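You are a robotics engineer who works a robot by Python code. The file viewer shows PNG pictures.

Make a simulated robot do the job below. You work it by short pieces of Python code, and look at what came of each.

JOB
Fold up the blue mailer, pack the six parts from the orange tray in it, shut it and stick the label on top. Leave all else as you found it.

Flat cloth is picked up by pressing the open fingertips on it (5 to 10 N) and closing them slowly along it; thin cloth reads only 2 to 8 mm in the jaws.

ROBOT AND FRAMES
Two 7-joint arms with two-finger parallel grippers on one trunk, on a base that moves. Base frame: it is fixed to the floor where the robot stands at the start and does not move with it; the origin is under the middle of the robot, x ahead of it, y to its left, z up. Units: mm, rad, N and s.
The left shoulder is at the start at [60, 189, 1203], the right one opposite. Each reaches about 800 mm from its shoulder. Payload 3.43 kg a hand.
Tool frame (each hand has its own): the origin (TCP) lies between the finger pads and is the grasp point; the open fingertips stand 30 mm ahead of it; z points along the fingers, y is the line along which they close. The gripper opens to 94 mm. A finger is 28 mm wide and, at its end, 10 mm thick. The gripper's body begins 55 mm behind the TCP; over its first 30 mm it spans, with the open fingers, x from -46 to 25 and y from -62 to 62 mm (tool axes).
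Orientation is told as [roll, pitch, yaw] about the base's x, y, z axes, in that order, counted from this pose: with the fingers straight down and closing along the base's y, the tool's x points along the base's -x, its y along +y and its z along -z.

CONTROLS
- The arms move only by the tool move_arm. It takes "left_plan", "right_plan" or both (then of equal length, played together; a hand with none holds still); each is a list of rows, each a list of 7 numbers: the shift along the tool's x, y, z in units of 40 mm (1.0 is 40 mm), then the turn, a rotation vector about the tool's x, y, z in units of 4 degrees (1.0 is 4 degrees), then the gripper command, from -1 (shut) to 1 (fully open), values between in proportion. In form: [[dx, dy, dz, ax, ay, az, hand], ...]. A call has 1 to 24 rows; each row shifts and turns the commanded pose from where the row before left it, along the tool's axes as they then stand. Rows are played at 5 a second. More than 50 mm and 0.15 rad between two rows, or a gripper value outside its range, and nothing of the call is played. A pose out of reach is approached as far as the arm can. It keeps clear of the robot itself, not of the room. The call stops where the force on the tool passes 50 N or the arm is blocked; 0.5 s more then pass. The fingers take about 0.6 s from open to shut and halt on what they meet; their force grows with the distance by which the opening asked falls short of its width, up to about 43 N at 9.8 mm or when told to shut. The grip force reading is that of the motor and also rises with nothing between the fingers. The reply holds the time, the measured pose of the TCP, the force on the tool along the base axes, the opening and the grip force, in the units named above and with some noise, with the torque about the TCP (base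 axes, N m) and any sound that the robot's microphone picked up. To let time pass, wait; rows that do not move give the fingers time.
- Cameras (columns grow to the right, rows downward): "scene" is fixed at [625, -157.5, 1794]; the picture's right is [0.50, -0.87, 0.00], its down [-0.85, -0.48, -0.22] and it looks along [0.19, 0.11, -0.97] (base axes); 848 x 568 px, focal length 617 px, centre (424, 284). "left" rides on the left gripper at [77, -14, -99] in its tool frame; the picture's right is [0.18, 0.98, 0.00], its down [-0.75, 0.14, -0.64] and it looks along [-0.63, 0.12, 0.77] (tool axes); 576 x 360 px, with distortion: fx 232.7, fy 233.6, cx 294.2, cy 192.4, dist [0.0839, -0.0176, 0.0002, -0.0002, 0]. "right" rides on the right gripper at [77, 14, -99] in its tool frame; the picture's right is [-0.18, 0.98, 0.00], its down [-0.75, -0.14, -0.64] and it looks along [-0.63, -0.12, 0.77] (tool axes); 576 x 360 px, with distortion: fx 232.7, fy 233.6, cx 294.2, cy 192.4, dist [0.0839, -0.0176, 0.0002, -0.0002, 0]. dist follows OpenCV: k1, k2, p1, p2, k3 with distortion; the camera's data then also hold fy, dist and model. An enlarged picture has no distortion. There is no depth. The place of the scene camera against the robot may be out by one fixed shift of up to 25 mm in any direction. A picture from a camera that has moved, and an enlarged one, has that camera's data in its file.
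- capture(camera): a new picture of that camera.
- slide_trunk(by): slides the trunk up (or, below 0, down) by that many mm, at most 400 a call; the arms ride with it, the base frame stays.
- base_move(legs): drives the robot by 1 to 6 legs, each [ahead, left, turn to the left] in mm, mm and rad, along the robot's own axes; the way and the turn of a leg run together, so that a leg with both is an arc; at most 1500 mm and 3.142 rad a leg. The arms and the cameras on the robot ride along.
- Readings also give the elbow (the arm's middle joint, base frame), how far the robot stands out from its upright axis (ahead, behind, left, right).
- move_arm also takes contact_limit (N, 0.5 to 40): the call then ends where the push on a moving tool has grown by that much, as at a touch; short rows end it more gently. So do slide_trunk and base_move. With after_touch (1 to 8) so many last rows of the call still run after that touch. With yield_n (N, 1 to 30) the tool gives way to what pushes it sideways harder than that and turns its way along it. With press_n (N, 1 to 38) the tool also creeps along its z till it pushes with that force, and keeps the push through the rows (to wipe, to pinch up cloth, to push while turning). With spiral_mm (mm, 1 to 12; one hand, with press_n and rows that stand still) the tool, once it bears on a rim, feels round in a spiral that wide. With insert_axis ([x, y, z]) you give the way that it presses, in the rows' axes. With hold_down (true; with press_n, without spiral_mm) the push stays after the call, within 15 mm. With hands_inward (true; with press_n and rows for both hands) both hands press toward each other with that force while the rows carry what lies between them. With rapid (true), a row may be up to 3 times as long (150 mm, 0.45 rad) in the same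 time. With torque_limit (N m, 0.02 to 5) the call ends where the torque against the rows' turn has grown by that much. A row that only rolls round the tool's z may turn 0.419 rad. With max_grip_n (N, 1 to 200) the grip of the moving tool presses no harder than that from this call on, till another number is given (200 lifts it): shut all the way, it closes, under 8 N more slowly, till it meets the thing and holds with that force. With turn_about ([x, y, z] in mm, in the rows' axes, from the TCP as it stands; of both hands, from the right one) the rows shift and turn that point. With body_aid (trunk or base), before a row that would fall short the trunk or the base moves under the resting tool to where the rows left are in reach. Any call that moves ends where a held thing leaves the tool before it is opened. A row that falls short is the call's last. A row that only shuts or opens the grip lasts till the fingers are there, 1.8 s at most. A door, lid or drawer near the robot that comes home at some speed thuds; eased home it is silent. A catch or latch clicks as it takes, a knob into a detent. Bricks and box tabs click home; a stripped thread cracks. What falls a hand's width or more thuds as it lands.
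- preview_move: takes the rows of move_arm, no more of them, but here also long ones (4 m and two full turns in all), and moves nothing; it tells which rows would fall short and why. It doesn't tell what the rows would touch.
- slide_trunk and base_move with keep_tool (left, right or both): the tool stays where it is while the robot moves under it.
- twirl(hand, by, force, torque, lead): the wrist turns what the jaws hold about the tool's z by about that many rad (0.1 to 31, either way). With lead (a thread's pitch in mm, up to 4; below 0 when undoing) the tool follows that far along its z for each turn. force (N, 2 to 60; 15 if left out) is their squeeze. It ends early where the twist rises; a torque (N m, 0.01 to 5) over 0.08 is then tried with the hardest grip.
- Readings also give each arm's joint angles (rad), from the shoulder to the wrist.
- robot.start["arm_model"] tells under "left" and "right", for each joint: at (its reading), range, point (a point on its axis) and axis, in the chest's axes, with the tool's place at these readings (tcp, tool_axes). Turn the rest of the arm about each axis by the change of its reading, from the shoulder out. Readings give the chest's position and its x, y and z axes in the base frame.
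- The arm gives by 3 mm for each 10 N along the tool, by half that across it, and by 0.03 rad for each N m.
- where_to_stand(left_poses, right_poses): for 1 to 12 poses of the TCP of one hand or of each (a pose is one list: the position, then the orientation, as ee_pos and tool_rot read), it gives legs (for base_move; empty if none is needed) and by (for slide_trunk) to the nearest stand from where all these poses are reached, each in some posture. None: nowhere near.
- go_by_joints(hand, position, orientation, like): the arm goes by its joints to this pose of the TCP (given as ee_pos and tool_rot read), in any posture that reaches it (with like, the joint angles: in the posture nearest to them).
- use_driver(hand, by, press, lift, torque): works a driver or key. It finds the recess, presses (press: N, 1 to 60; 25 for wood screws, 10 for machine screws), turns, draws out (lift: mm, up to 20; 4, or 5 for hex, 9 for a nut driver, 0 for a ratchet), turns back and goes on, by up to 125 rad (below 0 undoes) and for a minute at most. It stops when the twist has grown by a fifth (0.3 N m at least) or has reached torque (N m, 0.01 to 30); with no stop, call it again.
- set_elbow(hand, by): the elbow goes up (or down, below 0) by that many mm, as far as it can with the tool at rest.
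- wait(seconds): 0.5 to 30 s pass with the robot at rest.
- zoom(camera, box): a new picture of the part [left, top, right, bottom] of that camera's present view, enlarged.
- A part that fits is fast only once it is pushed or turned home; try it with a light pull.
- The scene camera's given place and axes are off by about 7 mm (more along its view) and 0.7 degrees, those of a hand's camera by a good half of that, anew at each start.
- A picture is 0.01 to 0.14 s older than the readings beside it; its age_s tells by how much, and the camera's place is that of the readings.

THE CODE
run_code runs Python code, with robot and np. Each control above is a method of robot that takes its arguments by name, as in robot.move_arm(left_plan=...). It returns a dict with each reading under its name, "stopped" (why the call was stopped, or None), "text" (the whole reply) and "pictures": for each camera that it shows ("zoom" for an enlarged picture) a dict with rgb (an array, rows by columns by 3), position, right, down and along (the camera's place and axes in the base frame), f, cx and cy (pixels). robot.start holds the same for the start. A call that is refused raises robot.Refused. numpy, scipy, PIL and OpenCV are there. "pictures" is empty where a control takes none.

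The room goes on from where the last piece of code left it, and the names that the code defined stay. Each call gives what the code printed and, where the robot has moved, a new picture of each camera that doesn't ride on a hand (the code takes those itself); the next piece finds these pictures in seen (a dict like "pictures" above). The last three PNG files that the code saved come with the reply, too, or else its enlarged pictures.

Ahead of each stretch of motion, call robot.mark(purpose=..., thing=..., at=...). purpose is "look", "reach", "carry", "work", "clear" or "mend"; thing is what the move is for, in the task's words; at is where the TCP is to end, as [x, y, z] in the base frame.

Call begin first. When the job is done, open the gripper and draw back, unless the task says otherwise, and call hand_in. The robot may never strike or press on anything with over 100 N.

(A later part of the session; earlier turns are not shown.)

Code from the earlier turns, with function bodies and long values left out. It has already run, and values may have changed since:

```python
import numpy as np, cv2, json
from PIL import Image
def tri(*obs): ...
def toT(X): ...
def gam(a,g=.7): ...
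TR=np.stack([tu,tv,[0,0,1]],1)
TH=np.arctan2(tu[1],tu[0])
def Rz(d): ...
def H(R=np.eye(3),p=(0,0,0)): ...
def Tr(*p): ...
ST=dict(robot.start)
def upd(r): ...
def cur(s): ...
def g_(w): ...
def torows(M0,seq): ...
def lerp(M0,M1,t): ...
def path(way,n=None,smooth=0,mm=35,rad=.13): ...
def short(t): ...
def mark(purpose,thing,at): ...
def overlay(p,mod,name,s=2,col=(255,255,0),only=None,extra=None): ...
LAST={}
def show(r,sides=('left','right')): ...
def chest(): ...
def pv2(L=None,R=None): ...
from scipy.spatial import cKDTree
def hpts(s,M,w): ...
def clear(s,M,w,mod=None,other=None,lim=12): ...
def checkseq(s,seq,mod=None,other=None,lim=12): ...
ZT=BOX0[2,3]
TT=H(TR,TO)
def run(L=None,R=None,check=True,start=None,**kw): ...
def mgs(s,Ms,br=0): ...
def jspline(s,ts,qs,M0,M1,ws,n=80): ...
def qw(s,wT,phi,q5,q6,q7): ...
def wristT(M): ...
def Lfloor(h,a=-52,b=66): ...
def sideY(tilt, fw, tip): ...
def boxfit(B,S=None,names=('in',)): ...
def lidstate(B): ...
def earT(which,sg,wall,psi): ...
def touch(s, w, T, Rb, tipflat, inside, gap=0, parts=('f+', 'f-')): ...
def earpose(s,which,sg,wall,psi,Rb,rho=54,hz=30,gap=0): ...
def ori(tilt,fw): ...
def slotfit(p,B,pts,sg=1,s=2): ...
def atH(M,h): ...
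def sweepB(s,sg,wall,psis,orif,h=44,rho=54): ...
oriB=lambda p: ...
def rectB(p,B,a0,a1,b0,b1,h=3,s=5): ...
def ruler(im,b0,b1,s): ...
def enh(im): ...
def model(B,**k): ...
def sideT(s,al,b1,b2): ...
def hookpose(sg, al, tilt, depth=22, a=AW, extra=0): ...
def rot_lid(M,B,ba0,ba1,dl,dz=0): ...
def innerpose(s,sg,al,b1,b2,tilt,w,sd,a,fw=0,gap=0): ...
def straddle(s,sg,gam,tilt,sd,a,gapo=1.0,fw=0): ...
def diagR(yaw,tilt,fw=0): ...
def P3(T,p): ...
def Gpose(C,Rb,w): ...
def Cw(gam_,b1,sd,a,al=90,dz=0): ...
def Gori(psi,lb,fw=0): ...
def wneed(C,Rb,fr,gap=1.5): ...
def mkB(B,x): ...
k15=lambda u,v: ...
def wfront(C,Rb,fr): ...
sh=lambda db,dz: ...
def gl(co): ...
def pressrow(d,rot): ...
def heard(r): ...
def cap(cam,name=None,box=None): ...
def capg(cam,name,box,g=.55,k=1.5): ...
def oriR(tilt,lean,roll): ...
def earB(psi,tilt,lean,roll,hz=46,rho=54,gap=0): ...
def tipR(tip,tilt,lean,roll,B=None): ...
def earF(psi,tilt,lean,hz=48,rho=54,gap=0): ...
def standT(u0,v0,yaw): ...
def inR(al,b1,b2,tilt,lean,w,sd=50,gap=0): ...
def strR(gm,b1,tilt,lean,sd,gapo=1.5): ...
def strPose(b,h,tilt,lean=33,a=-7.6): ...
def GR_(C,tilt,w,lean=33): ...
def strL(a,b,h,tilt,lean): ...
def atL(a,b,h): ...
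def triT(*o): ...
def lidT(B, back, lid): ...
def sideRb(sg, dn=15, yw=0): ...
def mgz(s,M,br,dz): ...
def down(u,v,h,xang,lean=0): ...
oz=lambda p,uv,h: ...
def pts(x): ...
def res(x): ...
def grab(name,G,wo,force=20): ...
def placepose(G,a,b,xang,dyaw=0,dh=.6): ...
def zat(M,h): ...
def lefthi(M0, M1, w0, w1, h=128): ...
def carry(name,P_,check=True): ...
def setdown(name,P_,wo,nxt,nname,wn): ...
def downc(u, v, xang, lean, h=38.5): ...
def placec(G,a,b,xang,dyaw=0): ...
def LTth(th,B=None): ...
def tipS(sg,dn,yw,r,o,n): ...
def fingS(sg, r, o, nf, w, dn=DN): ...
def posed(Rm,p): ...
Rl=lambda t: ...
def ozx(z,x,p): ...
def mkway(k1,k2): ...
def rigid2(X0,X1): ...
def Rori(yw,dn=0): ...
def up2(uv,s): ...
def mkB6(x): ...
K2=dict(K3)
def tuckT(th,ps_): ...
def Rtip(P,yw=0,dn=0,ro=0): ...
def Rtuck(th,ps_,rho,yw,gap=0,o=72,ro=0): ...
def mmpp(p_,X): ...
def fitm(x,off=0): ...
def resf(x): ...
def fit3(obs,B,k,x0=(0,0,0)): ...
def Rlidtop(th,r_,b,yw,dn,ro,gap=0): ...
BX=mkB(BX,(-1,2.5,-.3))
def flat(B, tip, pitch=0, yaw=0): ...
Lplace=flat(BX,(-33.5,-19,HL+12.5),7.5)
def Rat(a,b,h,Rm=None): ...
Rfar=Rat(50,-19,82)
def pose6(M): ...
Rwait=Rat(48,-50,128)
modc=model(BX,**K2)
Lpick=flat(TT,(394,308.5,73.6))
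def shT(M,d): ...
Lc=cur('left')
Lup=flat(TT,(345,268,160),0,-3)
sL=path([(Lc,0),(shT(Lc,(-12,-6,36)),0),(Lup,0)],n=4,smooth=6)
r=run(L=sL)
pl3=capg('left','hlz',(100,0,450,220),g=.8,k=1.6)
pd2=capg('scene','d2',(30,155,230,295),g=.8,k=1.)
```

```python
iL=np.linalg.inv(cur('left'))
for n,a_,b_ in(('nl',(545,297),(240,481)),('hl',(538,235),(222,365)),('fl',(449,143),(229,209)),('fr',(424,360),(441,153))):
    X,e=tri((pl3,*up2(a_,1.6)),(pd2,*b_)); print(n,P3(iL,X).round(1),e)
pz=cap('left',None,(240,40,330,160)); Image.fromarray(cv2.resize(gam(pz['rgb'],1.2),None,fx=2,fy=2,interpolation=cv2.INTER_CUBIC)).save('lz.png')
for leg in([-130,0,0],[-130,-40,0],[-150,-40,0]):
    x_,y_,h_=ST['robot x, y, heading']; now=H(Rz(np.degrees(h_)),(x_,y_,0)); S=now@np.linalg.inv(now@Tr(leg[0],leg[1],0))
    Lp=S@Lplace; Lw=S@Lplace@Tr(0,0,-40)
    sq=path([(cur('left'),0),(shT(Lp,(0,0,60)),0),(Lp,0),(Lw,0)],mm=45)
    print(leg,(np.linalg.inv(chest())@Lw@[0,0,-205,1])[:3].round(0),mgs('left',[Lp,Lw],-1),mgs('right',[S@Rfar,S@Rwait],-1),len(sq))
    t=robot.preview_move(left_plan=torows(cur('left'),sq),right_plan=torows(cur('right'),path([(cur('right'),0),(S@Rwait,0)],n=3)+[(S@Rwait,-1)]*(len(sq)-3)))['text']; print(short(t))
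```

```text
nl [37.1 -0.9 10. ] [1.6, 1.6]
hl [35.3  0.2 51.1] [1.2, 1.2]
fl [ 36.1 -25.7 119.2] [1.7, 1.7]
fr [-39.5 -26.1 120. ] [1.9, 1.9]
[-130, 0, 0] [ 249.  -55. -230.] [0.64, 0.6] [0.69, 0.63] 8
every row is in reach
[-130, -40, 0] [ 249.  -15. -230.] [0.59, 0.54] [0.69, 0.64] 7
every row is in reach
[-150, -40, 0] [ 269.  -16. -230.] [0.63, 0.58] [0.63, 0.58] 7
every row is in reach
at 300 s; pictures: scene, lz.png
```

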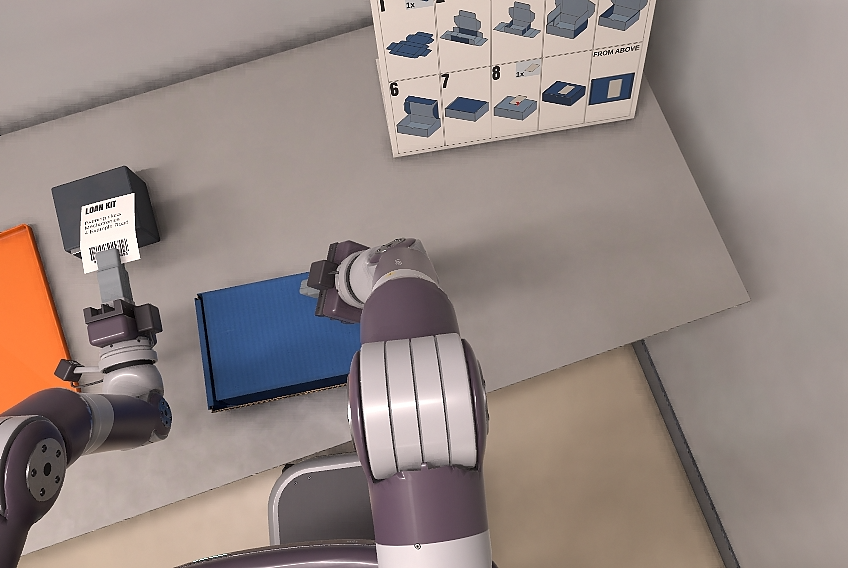

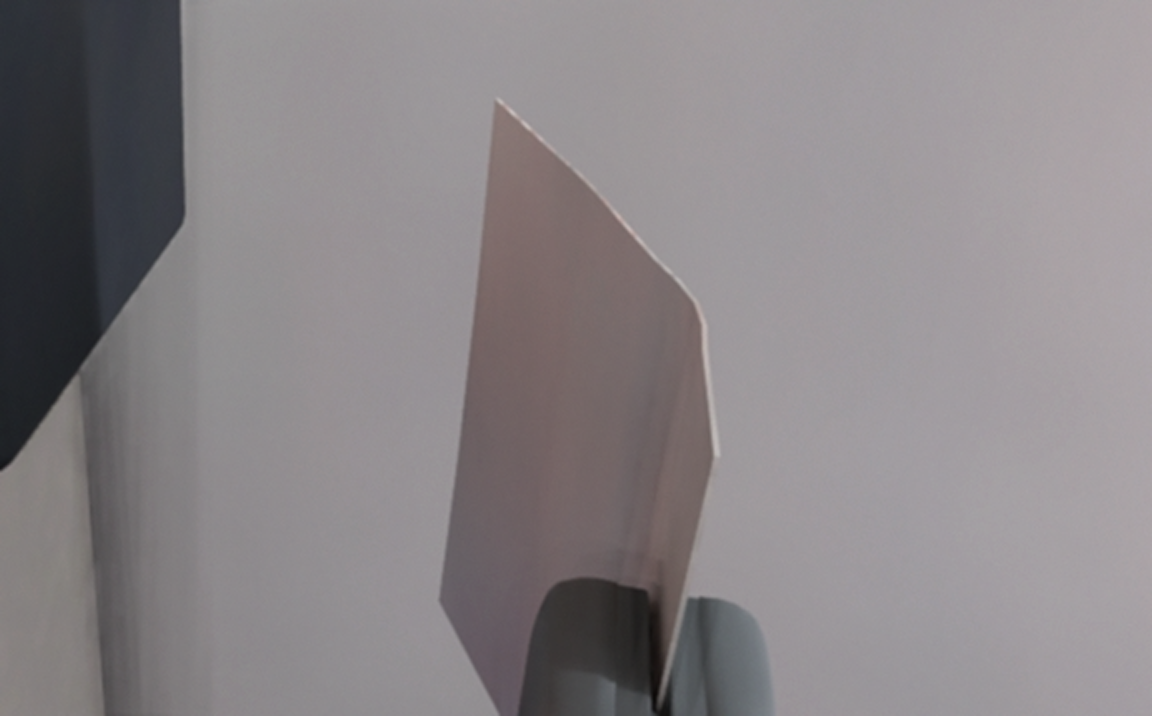

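```python
leg=[-135,-35,0]
x_,y_,h_=ST['robot x, y, heading']; dL=Rz(np.degrees(h_))@np.array([leg[0],leg[1],0.])
mark('carry','label',cur('left')[:3,3]+dL)
r=upd(robot.base_move(legs=[leg],keep_tool='right')); heard(r)
LAST['left']=cur('left'); LAST['right']=cur('right'); show(r)
print(toT([*ST['robot x, y, heading'][:2],ZT]),np.degrees(ST['robot x, y, heading'][2]-TH))
Lplace=flat(BX,(-30.5,-17.5,89.5),7); Lhov=flat(BX,(-28,-17.5,128),7)
Lc=cur('left')
Lmid=lerp(Lc,Lhov,.55); Lmid[2,3]=ZT+152
sL=path([(Lc,0),(Lmid,0),(Lhov,0)],smooth=20,mm=32)
checkseq('left',sL,modc,other=('right',cur('right'),0),lim=15)
lab=np.array([[x__,y__,z__,1] for x__ in(-39.5,0,36.5) for y__,z__ in((0,10),(0,48),(-12,84),(-26,120))])
tR_=cKDTree(np.vstack(list(hpts('right',cur('right'),0).values())))
print([round(tR_.query((lab@M.T)[:,:3])[0].min()) for M,g in sL],[round((lab@M.T)[:,2].min()-ZT) for M,g in sL])
print(len(sL),pv2(L=sL))
```

```text
t 302.9 stopped None ['stops so far: 2, the hardest at 67 N']
left T [175.7 262.8 159.7] err [0. 0. 0.] 0.0deg F [-0.  -0.3  0. ] M [0.   0.04 0.04] w 0.2 43.2 q [-0.07  0.43  1.35  1.32  0.23 -1.53 -1.58]
right T [204.4  11.1 153.8] err [0. 0. 0.] 0.0deg F [-1.   0.6  0.7] M [-0.02 -0.01 -0.04] w 0.0 32.6 q [-0.06  0.92  0.26  1.14 -2.24 -0.79  1.29]
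[-376.751  172.571    0.   ] -11.72536599246288
[153, 124, 94, 65, 38, 22, 14] [130, 126, 121, 116, 108, 100, 91]
7 every row is in reach
at 303 s; pictures: scene
```

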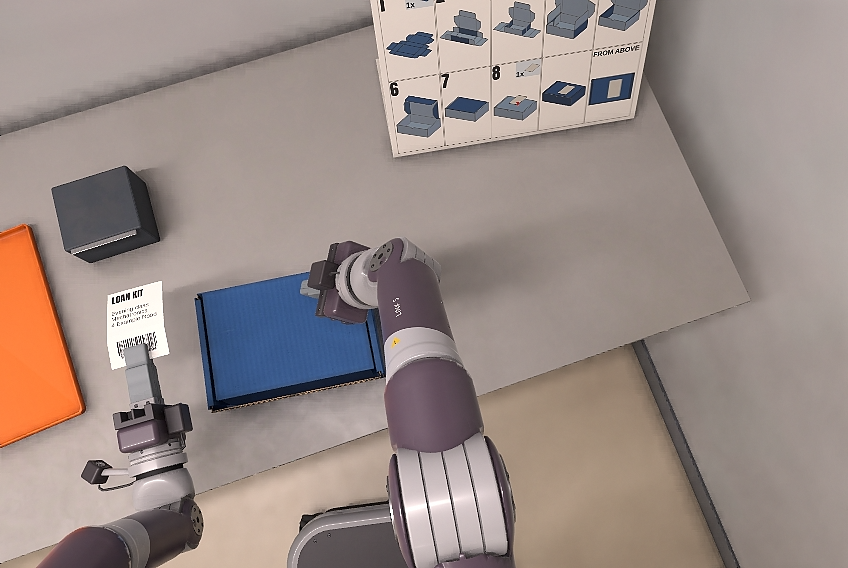

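```python
Lhov=flat(BX,(-28,-17.5,124),7)
Lmid=lerp(Lc,Lhov,.55); Lmid[2,3]=ZT+146
D=path([(Lc,0),(Lmid,0),(Lhov,0)],smooth=20,n=40)
idx=[2,7,13,19,25,31,35,38,39]
sL=[D[i] for i in idx]
print([round(tR_.query((lab@M.T)[:,:3])[0].min()) for M,g in sL],[round((lab@M.T)[:,2].min()-ZT) for M,g in sL])
mark('carry','label',Lhov)
r=run(L=sL); heard(r)
p=cap('scene','s1',(170,240,410,430)); overlay(p,model(BX,**K2),'ov',s=1.5,only=['lid','front','back','sp'])
pl3=capg('left','hlz',(100,0,450,220),g=.8,k=1.6); overlay(pl3,model(BX,**{**K2,'lid':94.5,'off':-1.5}),'ov2',s=2,only=['lid'])
pz=capg('right','hrz',(150,0,576,260),g=.8,k=1.6)
for n in('ov','ov2','hrz'): Image.open(n+'.png').save(n+'_.png')
```

```text
[166, 141, 111, 80, 51, 30, 21, 17, 18] [131, 126, 120, 114, 106, 98, 93, 89, 87]
t 305.2 stopped None ["left joints allow a turn about the tool's z of: [1.396, -4.712]", 'stops so far: 2, the hardest at 67 N']
left T [115.   70.8 127.7] err [ 0.4 -0.5  0. ] 0.2deg F [-0.5 -0.4  0.5] M [-0.02  0.01  0.01] w 0.2 43.1 q [-0.7   0.6   1.19  1.19  0.8  -1.34 -1.69]
at 305 s; pictures: scene, ov_.png, ov2_.png, hrz_.png
```

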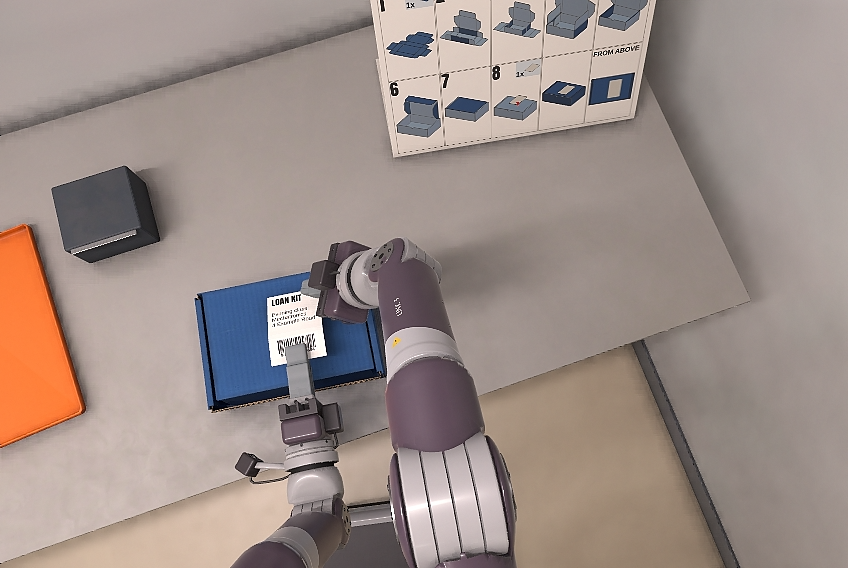

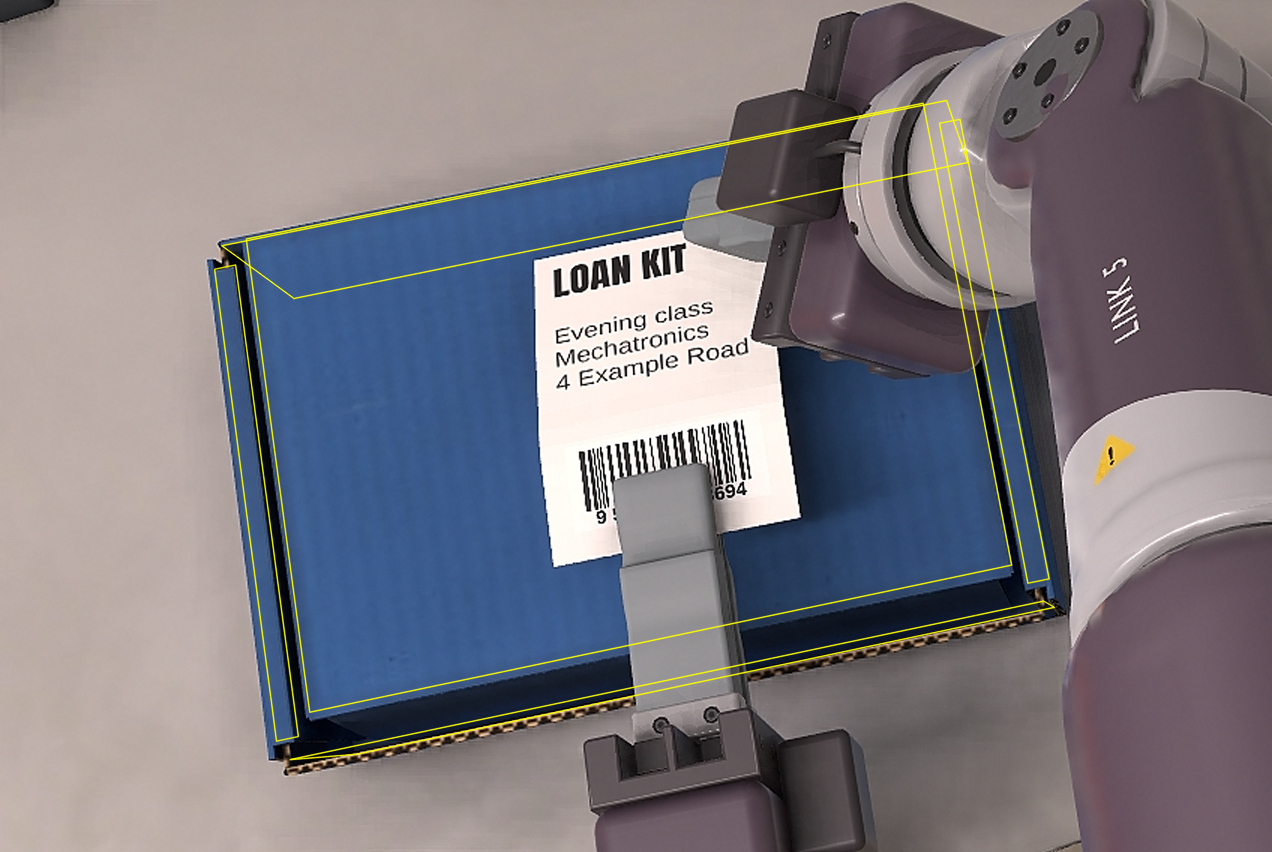

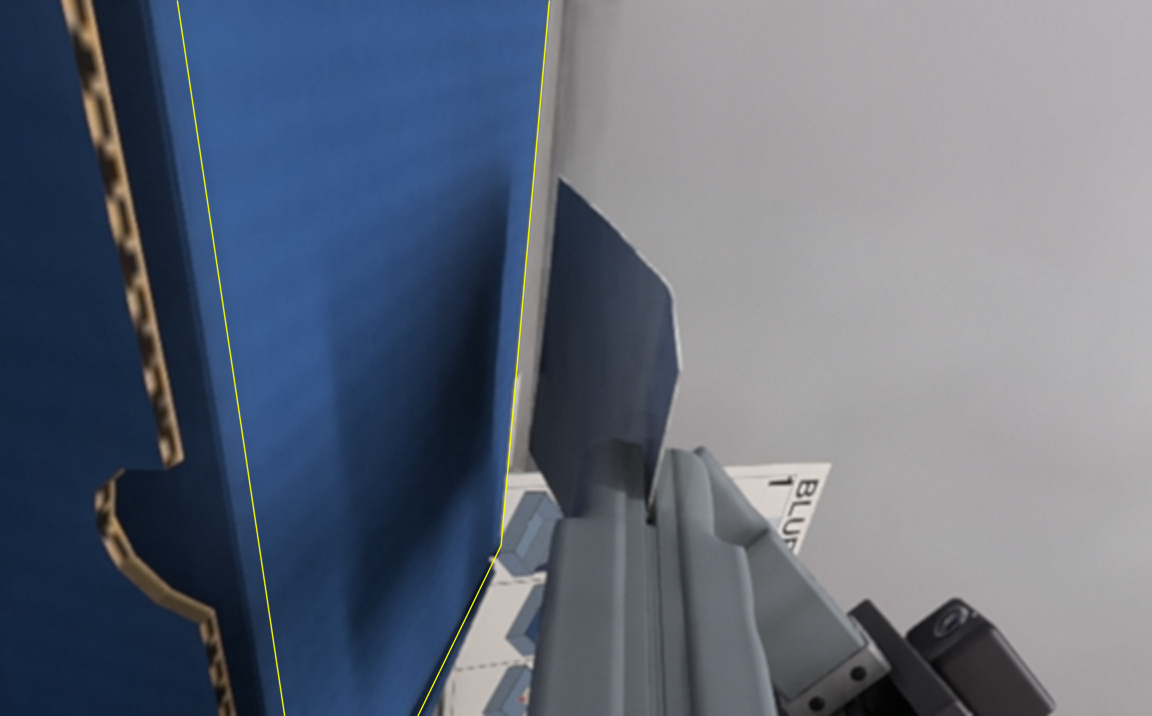

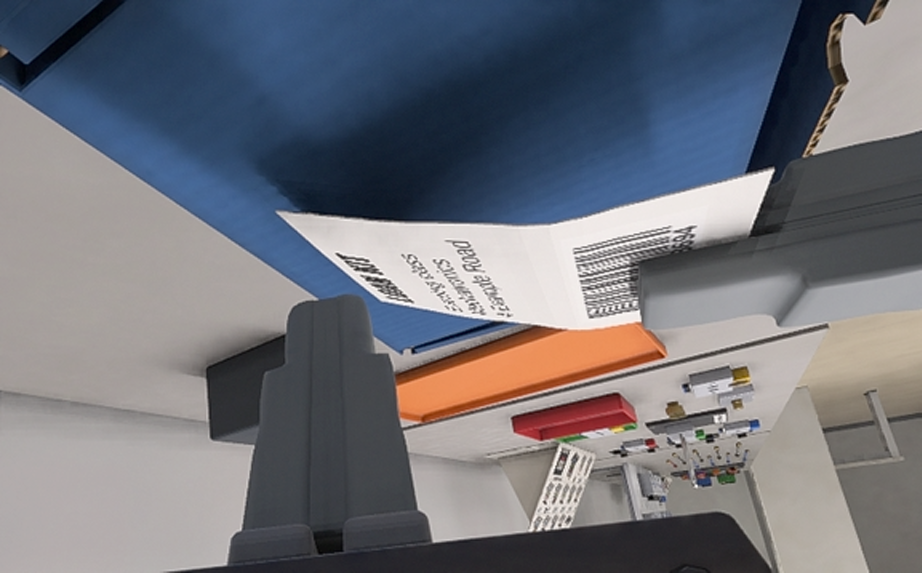

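```python
sL=[(flat(BX,(a,-17.5,h),7),-1) for a,h in((-26,116),(-25.5,109),(-28,102),(-30,95),(-31,89.5))]
sR=[(Rat(a,b,h),-1) for a,b,h in((47,-44,127),(47,-34,122),(46,-23,113),(46,-14,102),(46,-10,90))]
print(clear('left',sL[-1][0],0,model(BX,**{**K2,'lid':94.5,'off':-1.5}),other=('right',sR[-1][0],0),lim=12))
mark('carry','label',sL[-1][0])
r=run(L=sL,R=sR); heard(r)
pl3=capg('left','hlz',(100,0,450,220),g=.8,k=1.6)
pz=capg('right','hrz',(150,0,576,260),g=.8,k=1.6)
p=cap('scene','s1',(170,240,410,430))
```

```text
{'f-/front': 9.8, 'f-/lid': 7.0, 'f-/tuck': 10.1}
t 306.7 stopped None ["left joints allow a turn about the tool's z of: [1.396, -4.712]", "right joints allow a turn about the tool's z of: [1.745, -4.538]", 'stops so far: 2, the hardest at 67 N']
left T [112.3  71.7  93.7] err [ 0.7 -0.   0.5] 0.1deg F [-0.2 -0.4  0. ] M [-0.04 -0.02 -0.01] w 0.2 43.1 q [-0.71  0.74  1.18  1.1   0.8  -1.37 -1.66]
right T [209.5  50.8 113.9] err [-0.3  0.7 -0.1] 0.3deg F [ 0.6  0.9 -0.5] M [-0.01  0.01 -0.05] w 0.0 32.3 q [-0.14  1.    0.28  1.1  -2.18 -0.72  1.27]
at 307 s; pictures: scene, hlz.png, hrz.png, s1.png
```

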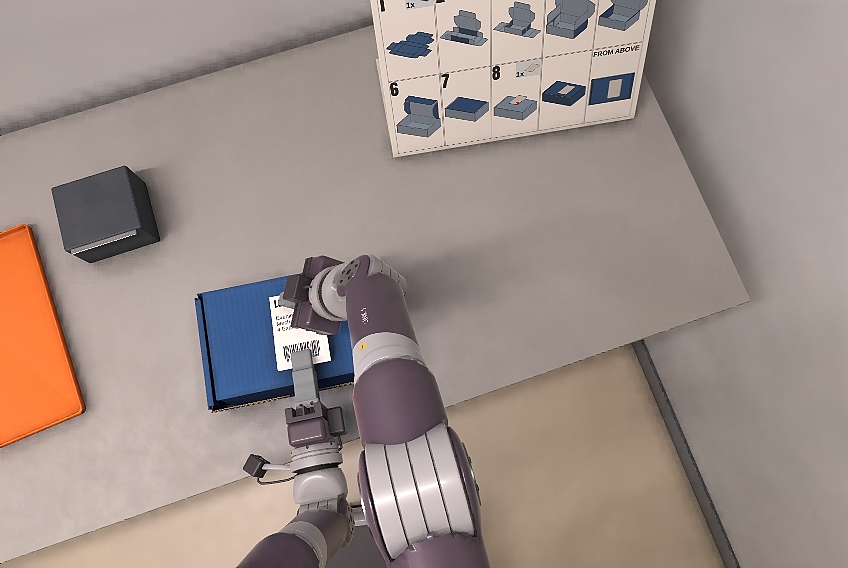

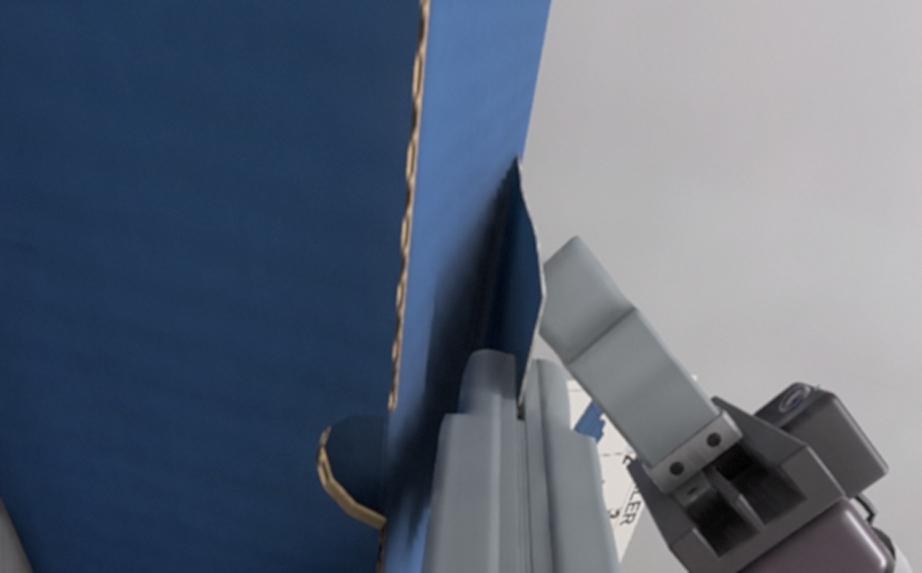

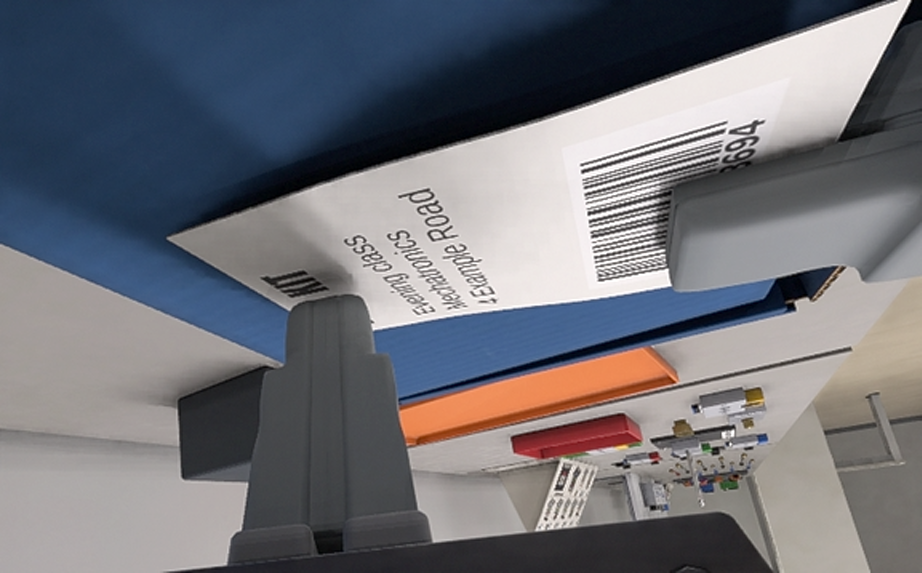

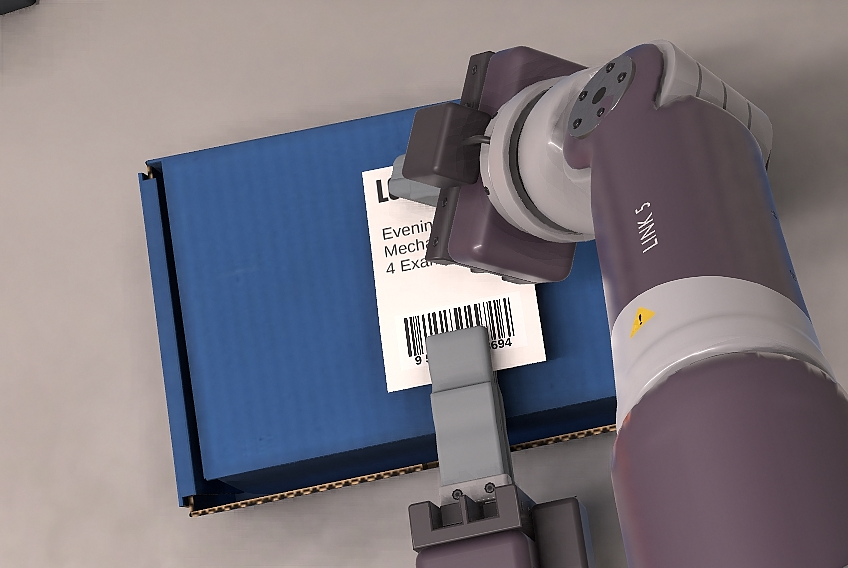

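```python
Rc=cur('right')
sR=[(shT(Rc,(0,0,-d)),-1) for d in(4,7,9,11,13,15)]
mark('work','label',sR[3][0])
r=run(R=sR,contact_limit=6); heard(r); LAST['right']=cur('right'); show(r,['left'])
print((np.linalg.inv(BX)@cur('right')@[0,0,30,1]).round(1))
pl3=capg('left','hlz',(100,0,450,220),g=.8,k=1.6)
pz=capg('right','hrz',(150,0,576,260),g=.8,k=1.6)
```

```text
t 308.2 stopped stopped in row 5 (right hand): the force on the tool changed by as much as was asked; the commanded pose now lies on the row's line, as far along as the tool got ["right joints allow a turn about the tool's z of: [1.745, -4.538]", 'stops so far: 2, the hardest at 67 N', "stopped in row 5 (right hand): the force on the tool changed by as much as was asked; the commanded pose now lies on the row's line, as far along as the tool got"]
right T [211.1  49.2 106.7] err [ 1.7 -1.6  7.8] 0.1deg F [ 0.3 -0.2  0.2] M [-0.01  0.   -0.01] w 0.0 32.9 q [-0.14  1.02  0.28  1.08 -2.17 -0.71  1.26]
t 308.2 stopped stopped in row 5 (right hand): the force on the tool changed by as much as was asked; the commanded pose now lies on the row's line, as far along as the tool got ["right joints allow a turn about the tool's z of: [1.745, -4.538]", 'stops so far: 2, the hardest at 67 N', "stopped in row 5 (right hand): the force on the tool changed by as much as was asked; the commanded pose now lies on the row's line, as far along as the tool got"]
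left T [112.3  71.7  93.7] err [ 0.7 -0.   0.5] 0.2deg F [ 0.3 -0.8 -0.2] M [-0.02  0.01 -0.02] w 0.2 43.1 q [-0.71  0.73  1.18  1.1   0.8  -1.36 -1.66]
[ 47.4 -10.8  82.6   1. ]
at 308 s; pictures: scene, hlz.png, hrz.png
```

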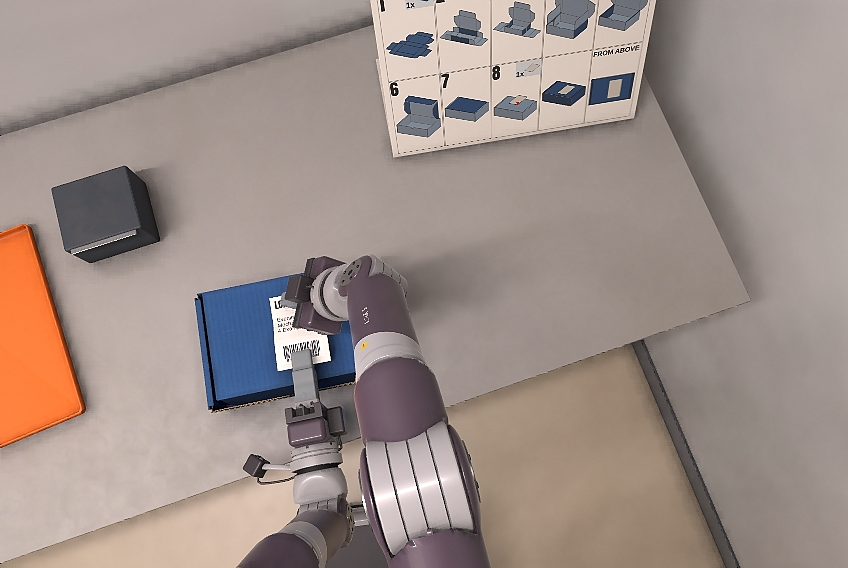

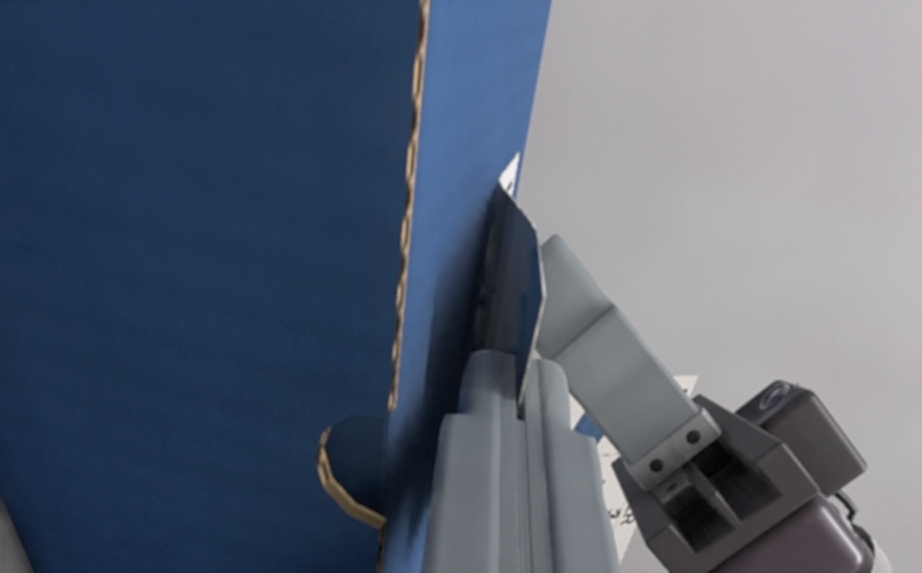

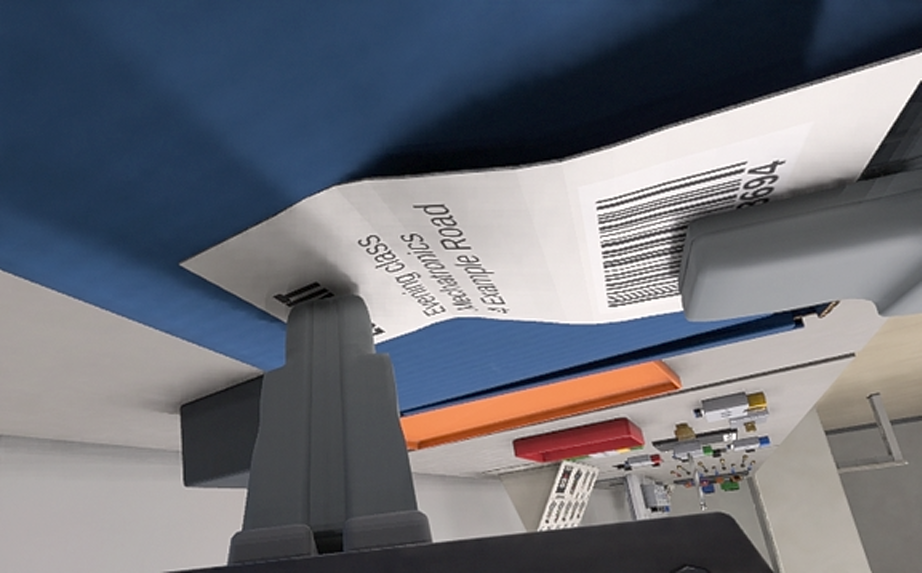

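```python
Rc=cur('right'); Lc=cur('left')
Rpin=shT(Rc,(0,0,-2.2))
Lo=shT(Lc,(0,0,2.5))
sL=[(shT(Lc,(0,0,1)),-1),(Lo,g_(9)),(Lo@Tr(0,0,-3),g_(9)),(Lo@Tr(0,0,-12),g_(9)),(Lo@Tr(0,0,-25),g_(9)),(Lo@Tr(0,0,-38),g_(9))]
mark('clear','label',sL[-1][0])
r=run(L=sL,R=[(Rpin,-1)]); heard(r)
pl3=capg('left','hlz',(100,0,450,220),g=.8,k=1.6)
pz=capg('right','hrz',(150,0,576,260),g=.8,k=1.6)
p=cap('scene','s1',(170,240,410,430))
```

```text
t 310.1 stopped None ["left joints allow a turn about the tool's z of: [1.396, -4.712]", "right joints allow a turn about the tool's z of: [1.745, -4.538]", 'stops so far: 2, the hardest at 67 N']
left T [ 75.9  76.3 100.5] err [ 0.9 -0.1 -0.4] 0.1deg F [ 1.   0.2 -0.9] M [-0.03  0.   -0.02] w 8.5 0.1 q [-0.8   0.66  1.24  1.19  0.88 -1.41 -1.62]
right T [210.8  49.5 106.5] err [-0.3  0.4  2. ] 0.3deg F [ 0.2 -1.   4.6] M [-0.02 -0.06 -0.02] w 0.0 32.8 q [-0.14  1.02  0.28  1.08 -2.17 -0.71  1.26]
at 310 s; pictures: scene, hlz.png, hrz.png, s1.png
```

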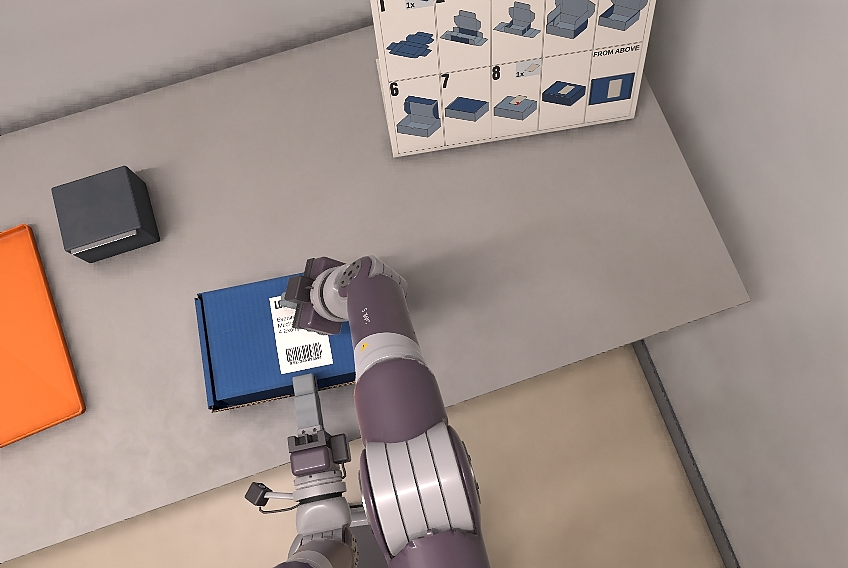

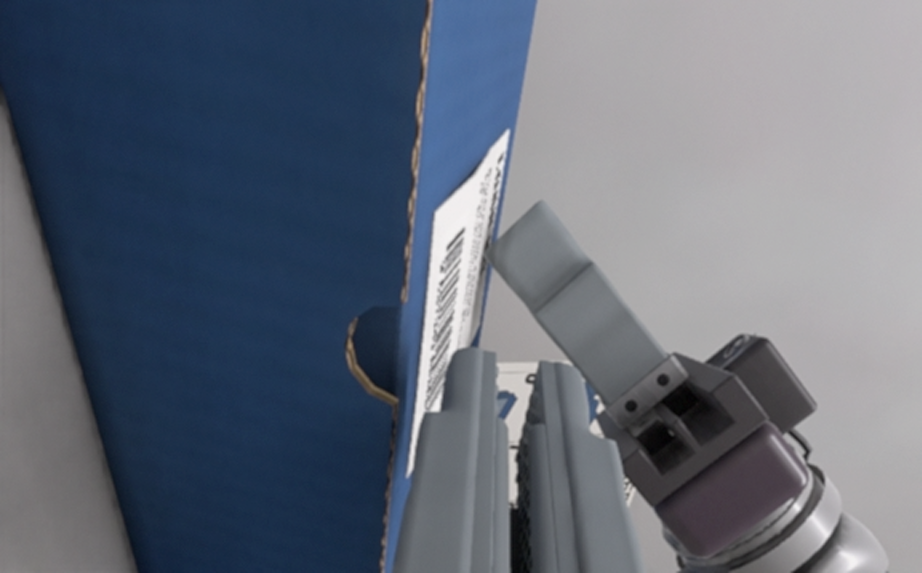

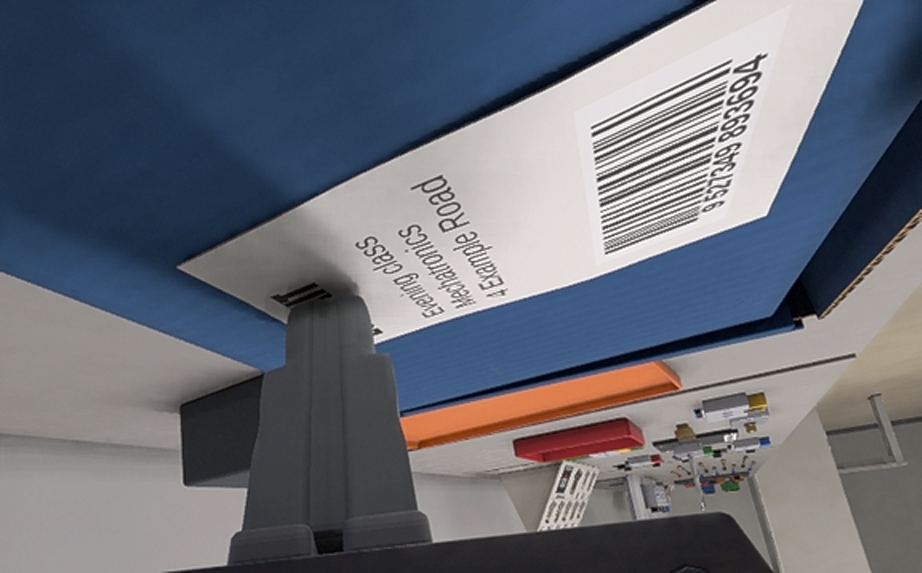

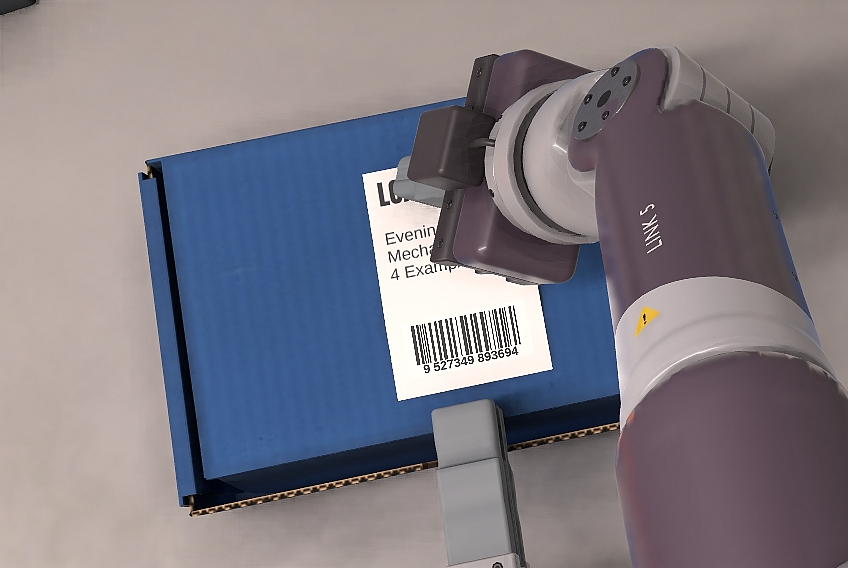

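```python
Lc=cur('left')
Lrest=flat(BX,(-95,215,185),10,0)
sL=path([(Lc,9),(flat(BX,(-82,30,122),7),25),(Lrest,70)],smooth=15,mm=38)
checkseq('left',sL,modc,other=('right',cur('right'),0),lim=12)
mark('clear','label',Lrest)
r=run(L=sL); heard(r)
if r and not r['stopped']:
    Rc=cur('right'); dB=BX[:3,:3]@np.array([-87,0,-1.5])
    sR=[(Rc,-1)]+[(Tr(*(dB*t))@Rc,-1) for t in np.linspace(0,1,10)[1:]]+[(Tr(*dB)@Rc,-1)]
    mark('work','label',sR[-1][0])
    ax=[float(v) for v in Rc[:3,:3].T@[0,0,-1.]]
    try: r=run(R=sR,press_n=8,insert_axis=ax)
    except robot.Refused as e:
        print('refused',e); r=run(R=sR,press_n=7)
    heard(r); print(r['text'][-400:])
    print((np.linalg.inv(BX)@cur('right')@[0,0,30,1]).round(1))
pl3=capg('left','hlz',(100,100,450,300),g=.8,k=1.6)
pz=capg('right','hrz',(0,0,450,260),g=.8,k=1.6)
p=cap('scene','s1',(170,240,410,430))
```

```text
t 312.1 stopped None ["left joints allow a turn about the tool's z of: [1.396, -4.538]", 'stops so far: 2, the hardest at 67 N']
left T [ 77.7 309.6 189.4] err [ 0.4 -0.7 -0.8] 0.1deg F [-0.7  0.2 -0.6] M [ 0.01 -0.01 -0.01] w 70.2 0.1 q [ 0.16  0.06  1.37  1.89 -0.08 -1.58 -1.59]
t 314.5 stopped None ["right joints allow a turn about the tool's z of: [2.269, -4.363]", 'stops so far: 2, the hardest at 67 N']
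right T [126.1  61.  107.1] err [2.4 0.2 1.2] 0.5deg F [ 2.5 -0.5  8.6] M [-0.03 -0.12 -0.03] w 0.0 32.7 q [-0.15  0.69  0.56  1.4  -1.83 -0.59  0.85]

right_elbow: [562.4, -214.2, 1312.0]
right joints allow a turn about the tool's z of: [2.269, -4.363]
trunk travel left (down, up): [-745.0, 245.0]
robot x, y, heading: [220.7, -286.1, 0.647]
stands out: [558.0, 263.0, 325.0, 267.0]
chest position: [221.4, -287.3, 1172.3]
chest axes: [[0.7983, 0.6022, -0.0011], [-0.6022, 0.7983, -0.0004], [0.0006, 0.001, 1.0]]
stops so far: 2, the hardest at 67 N
[-38.1  -9.6  83.1   1. ]
at 315 s; pictures: scene, hlz.png, hrz.png, s1.png
```

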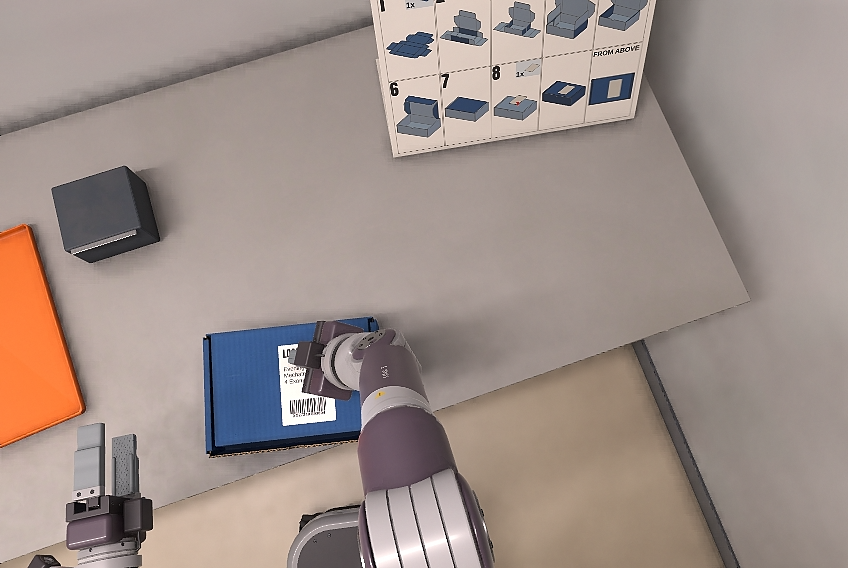

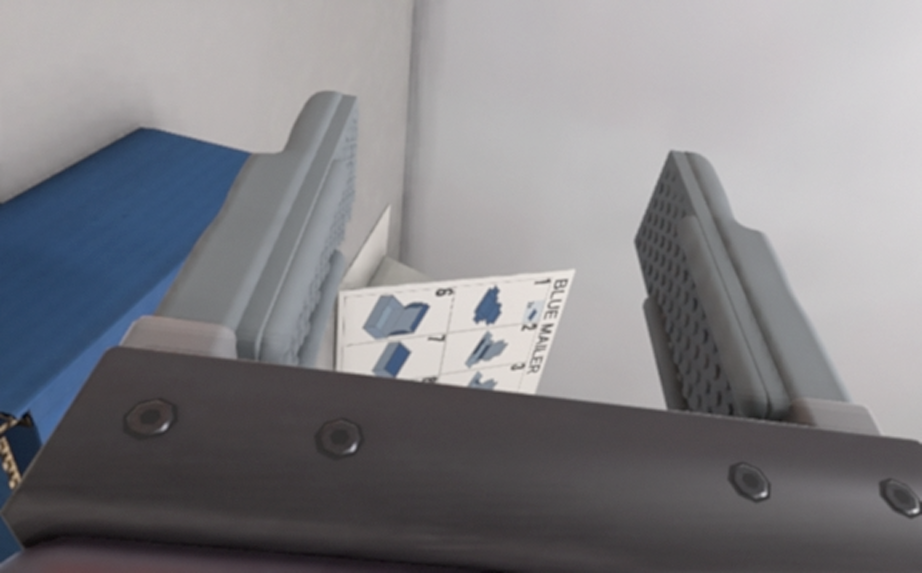

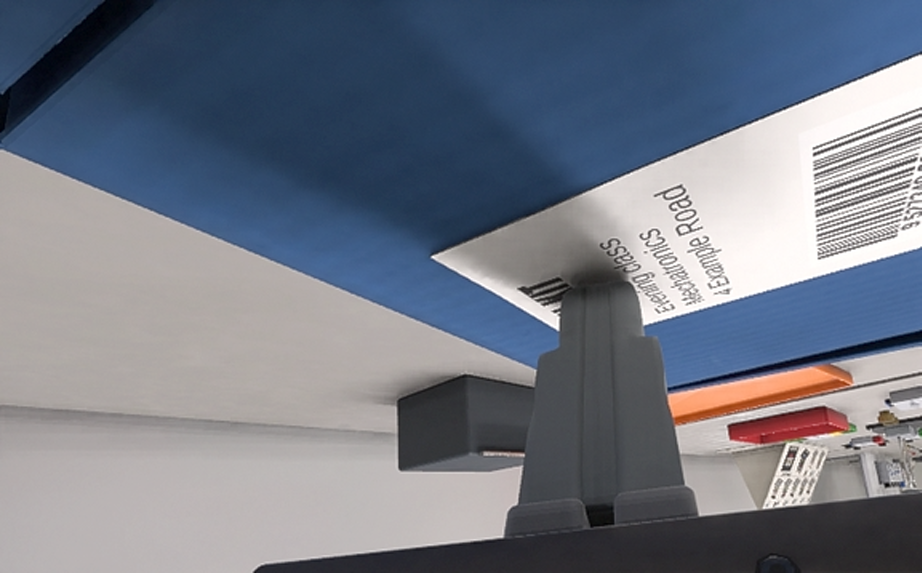

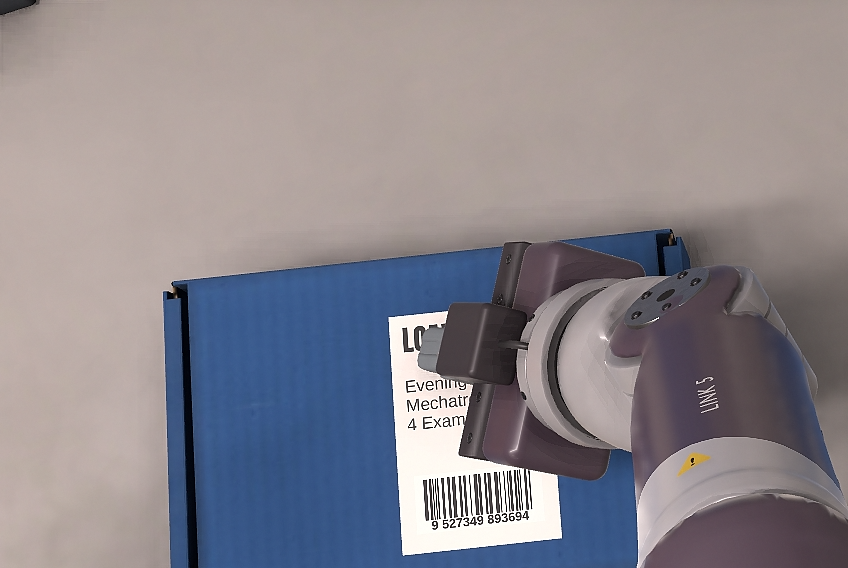

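```python
ps=cap('scene','s1',(170,290,410,480))
im=cv2.resize(ps['rgb'],None,fx=1.5,fy=1.5,interpolation=cv2.INTER_CUBIC); Image.fromarray(im).save('s1b.png')
pz=capg('right','hrz',(200,0,576,240),g=.7,k=1.8)
```

```text
at 315 s; pictures: s1.png, s1b.png, hrz.png
```

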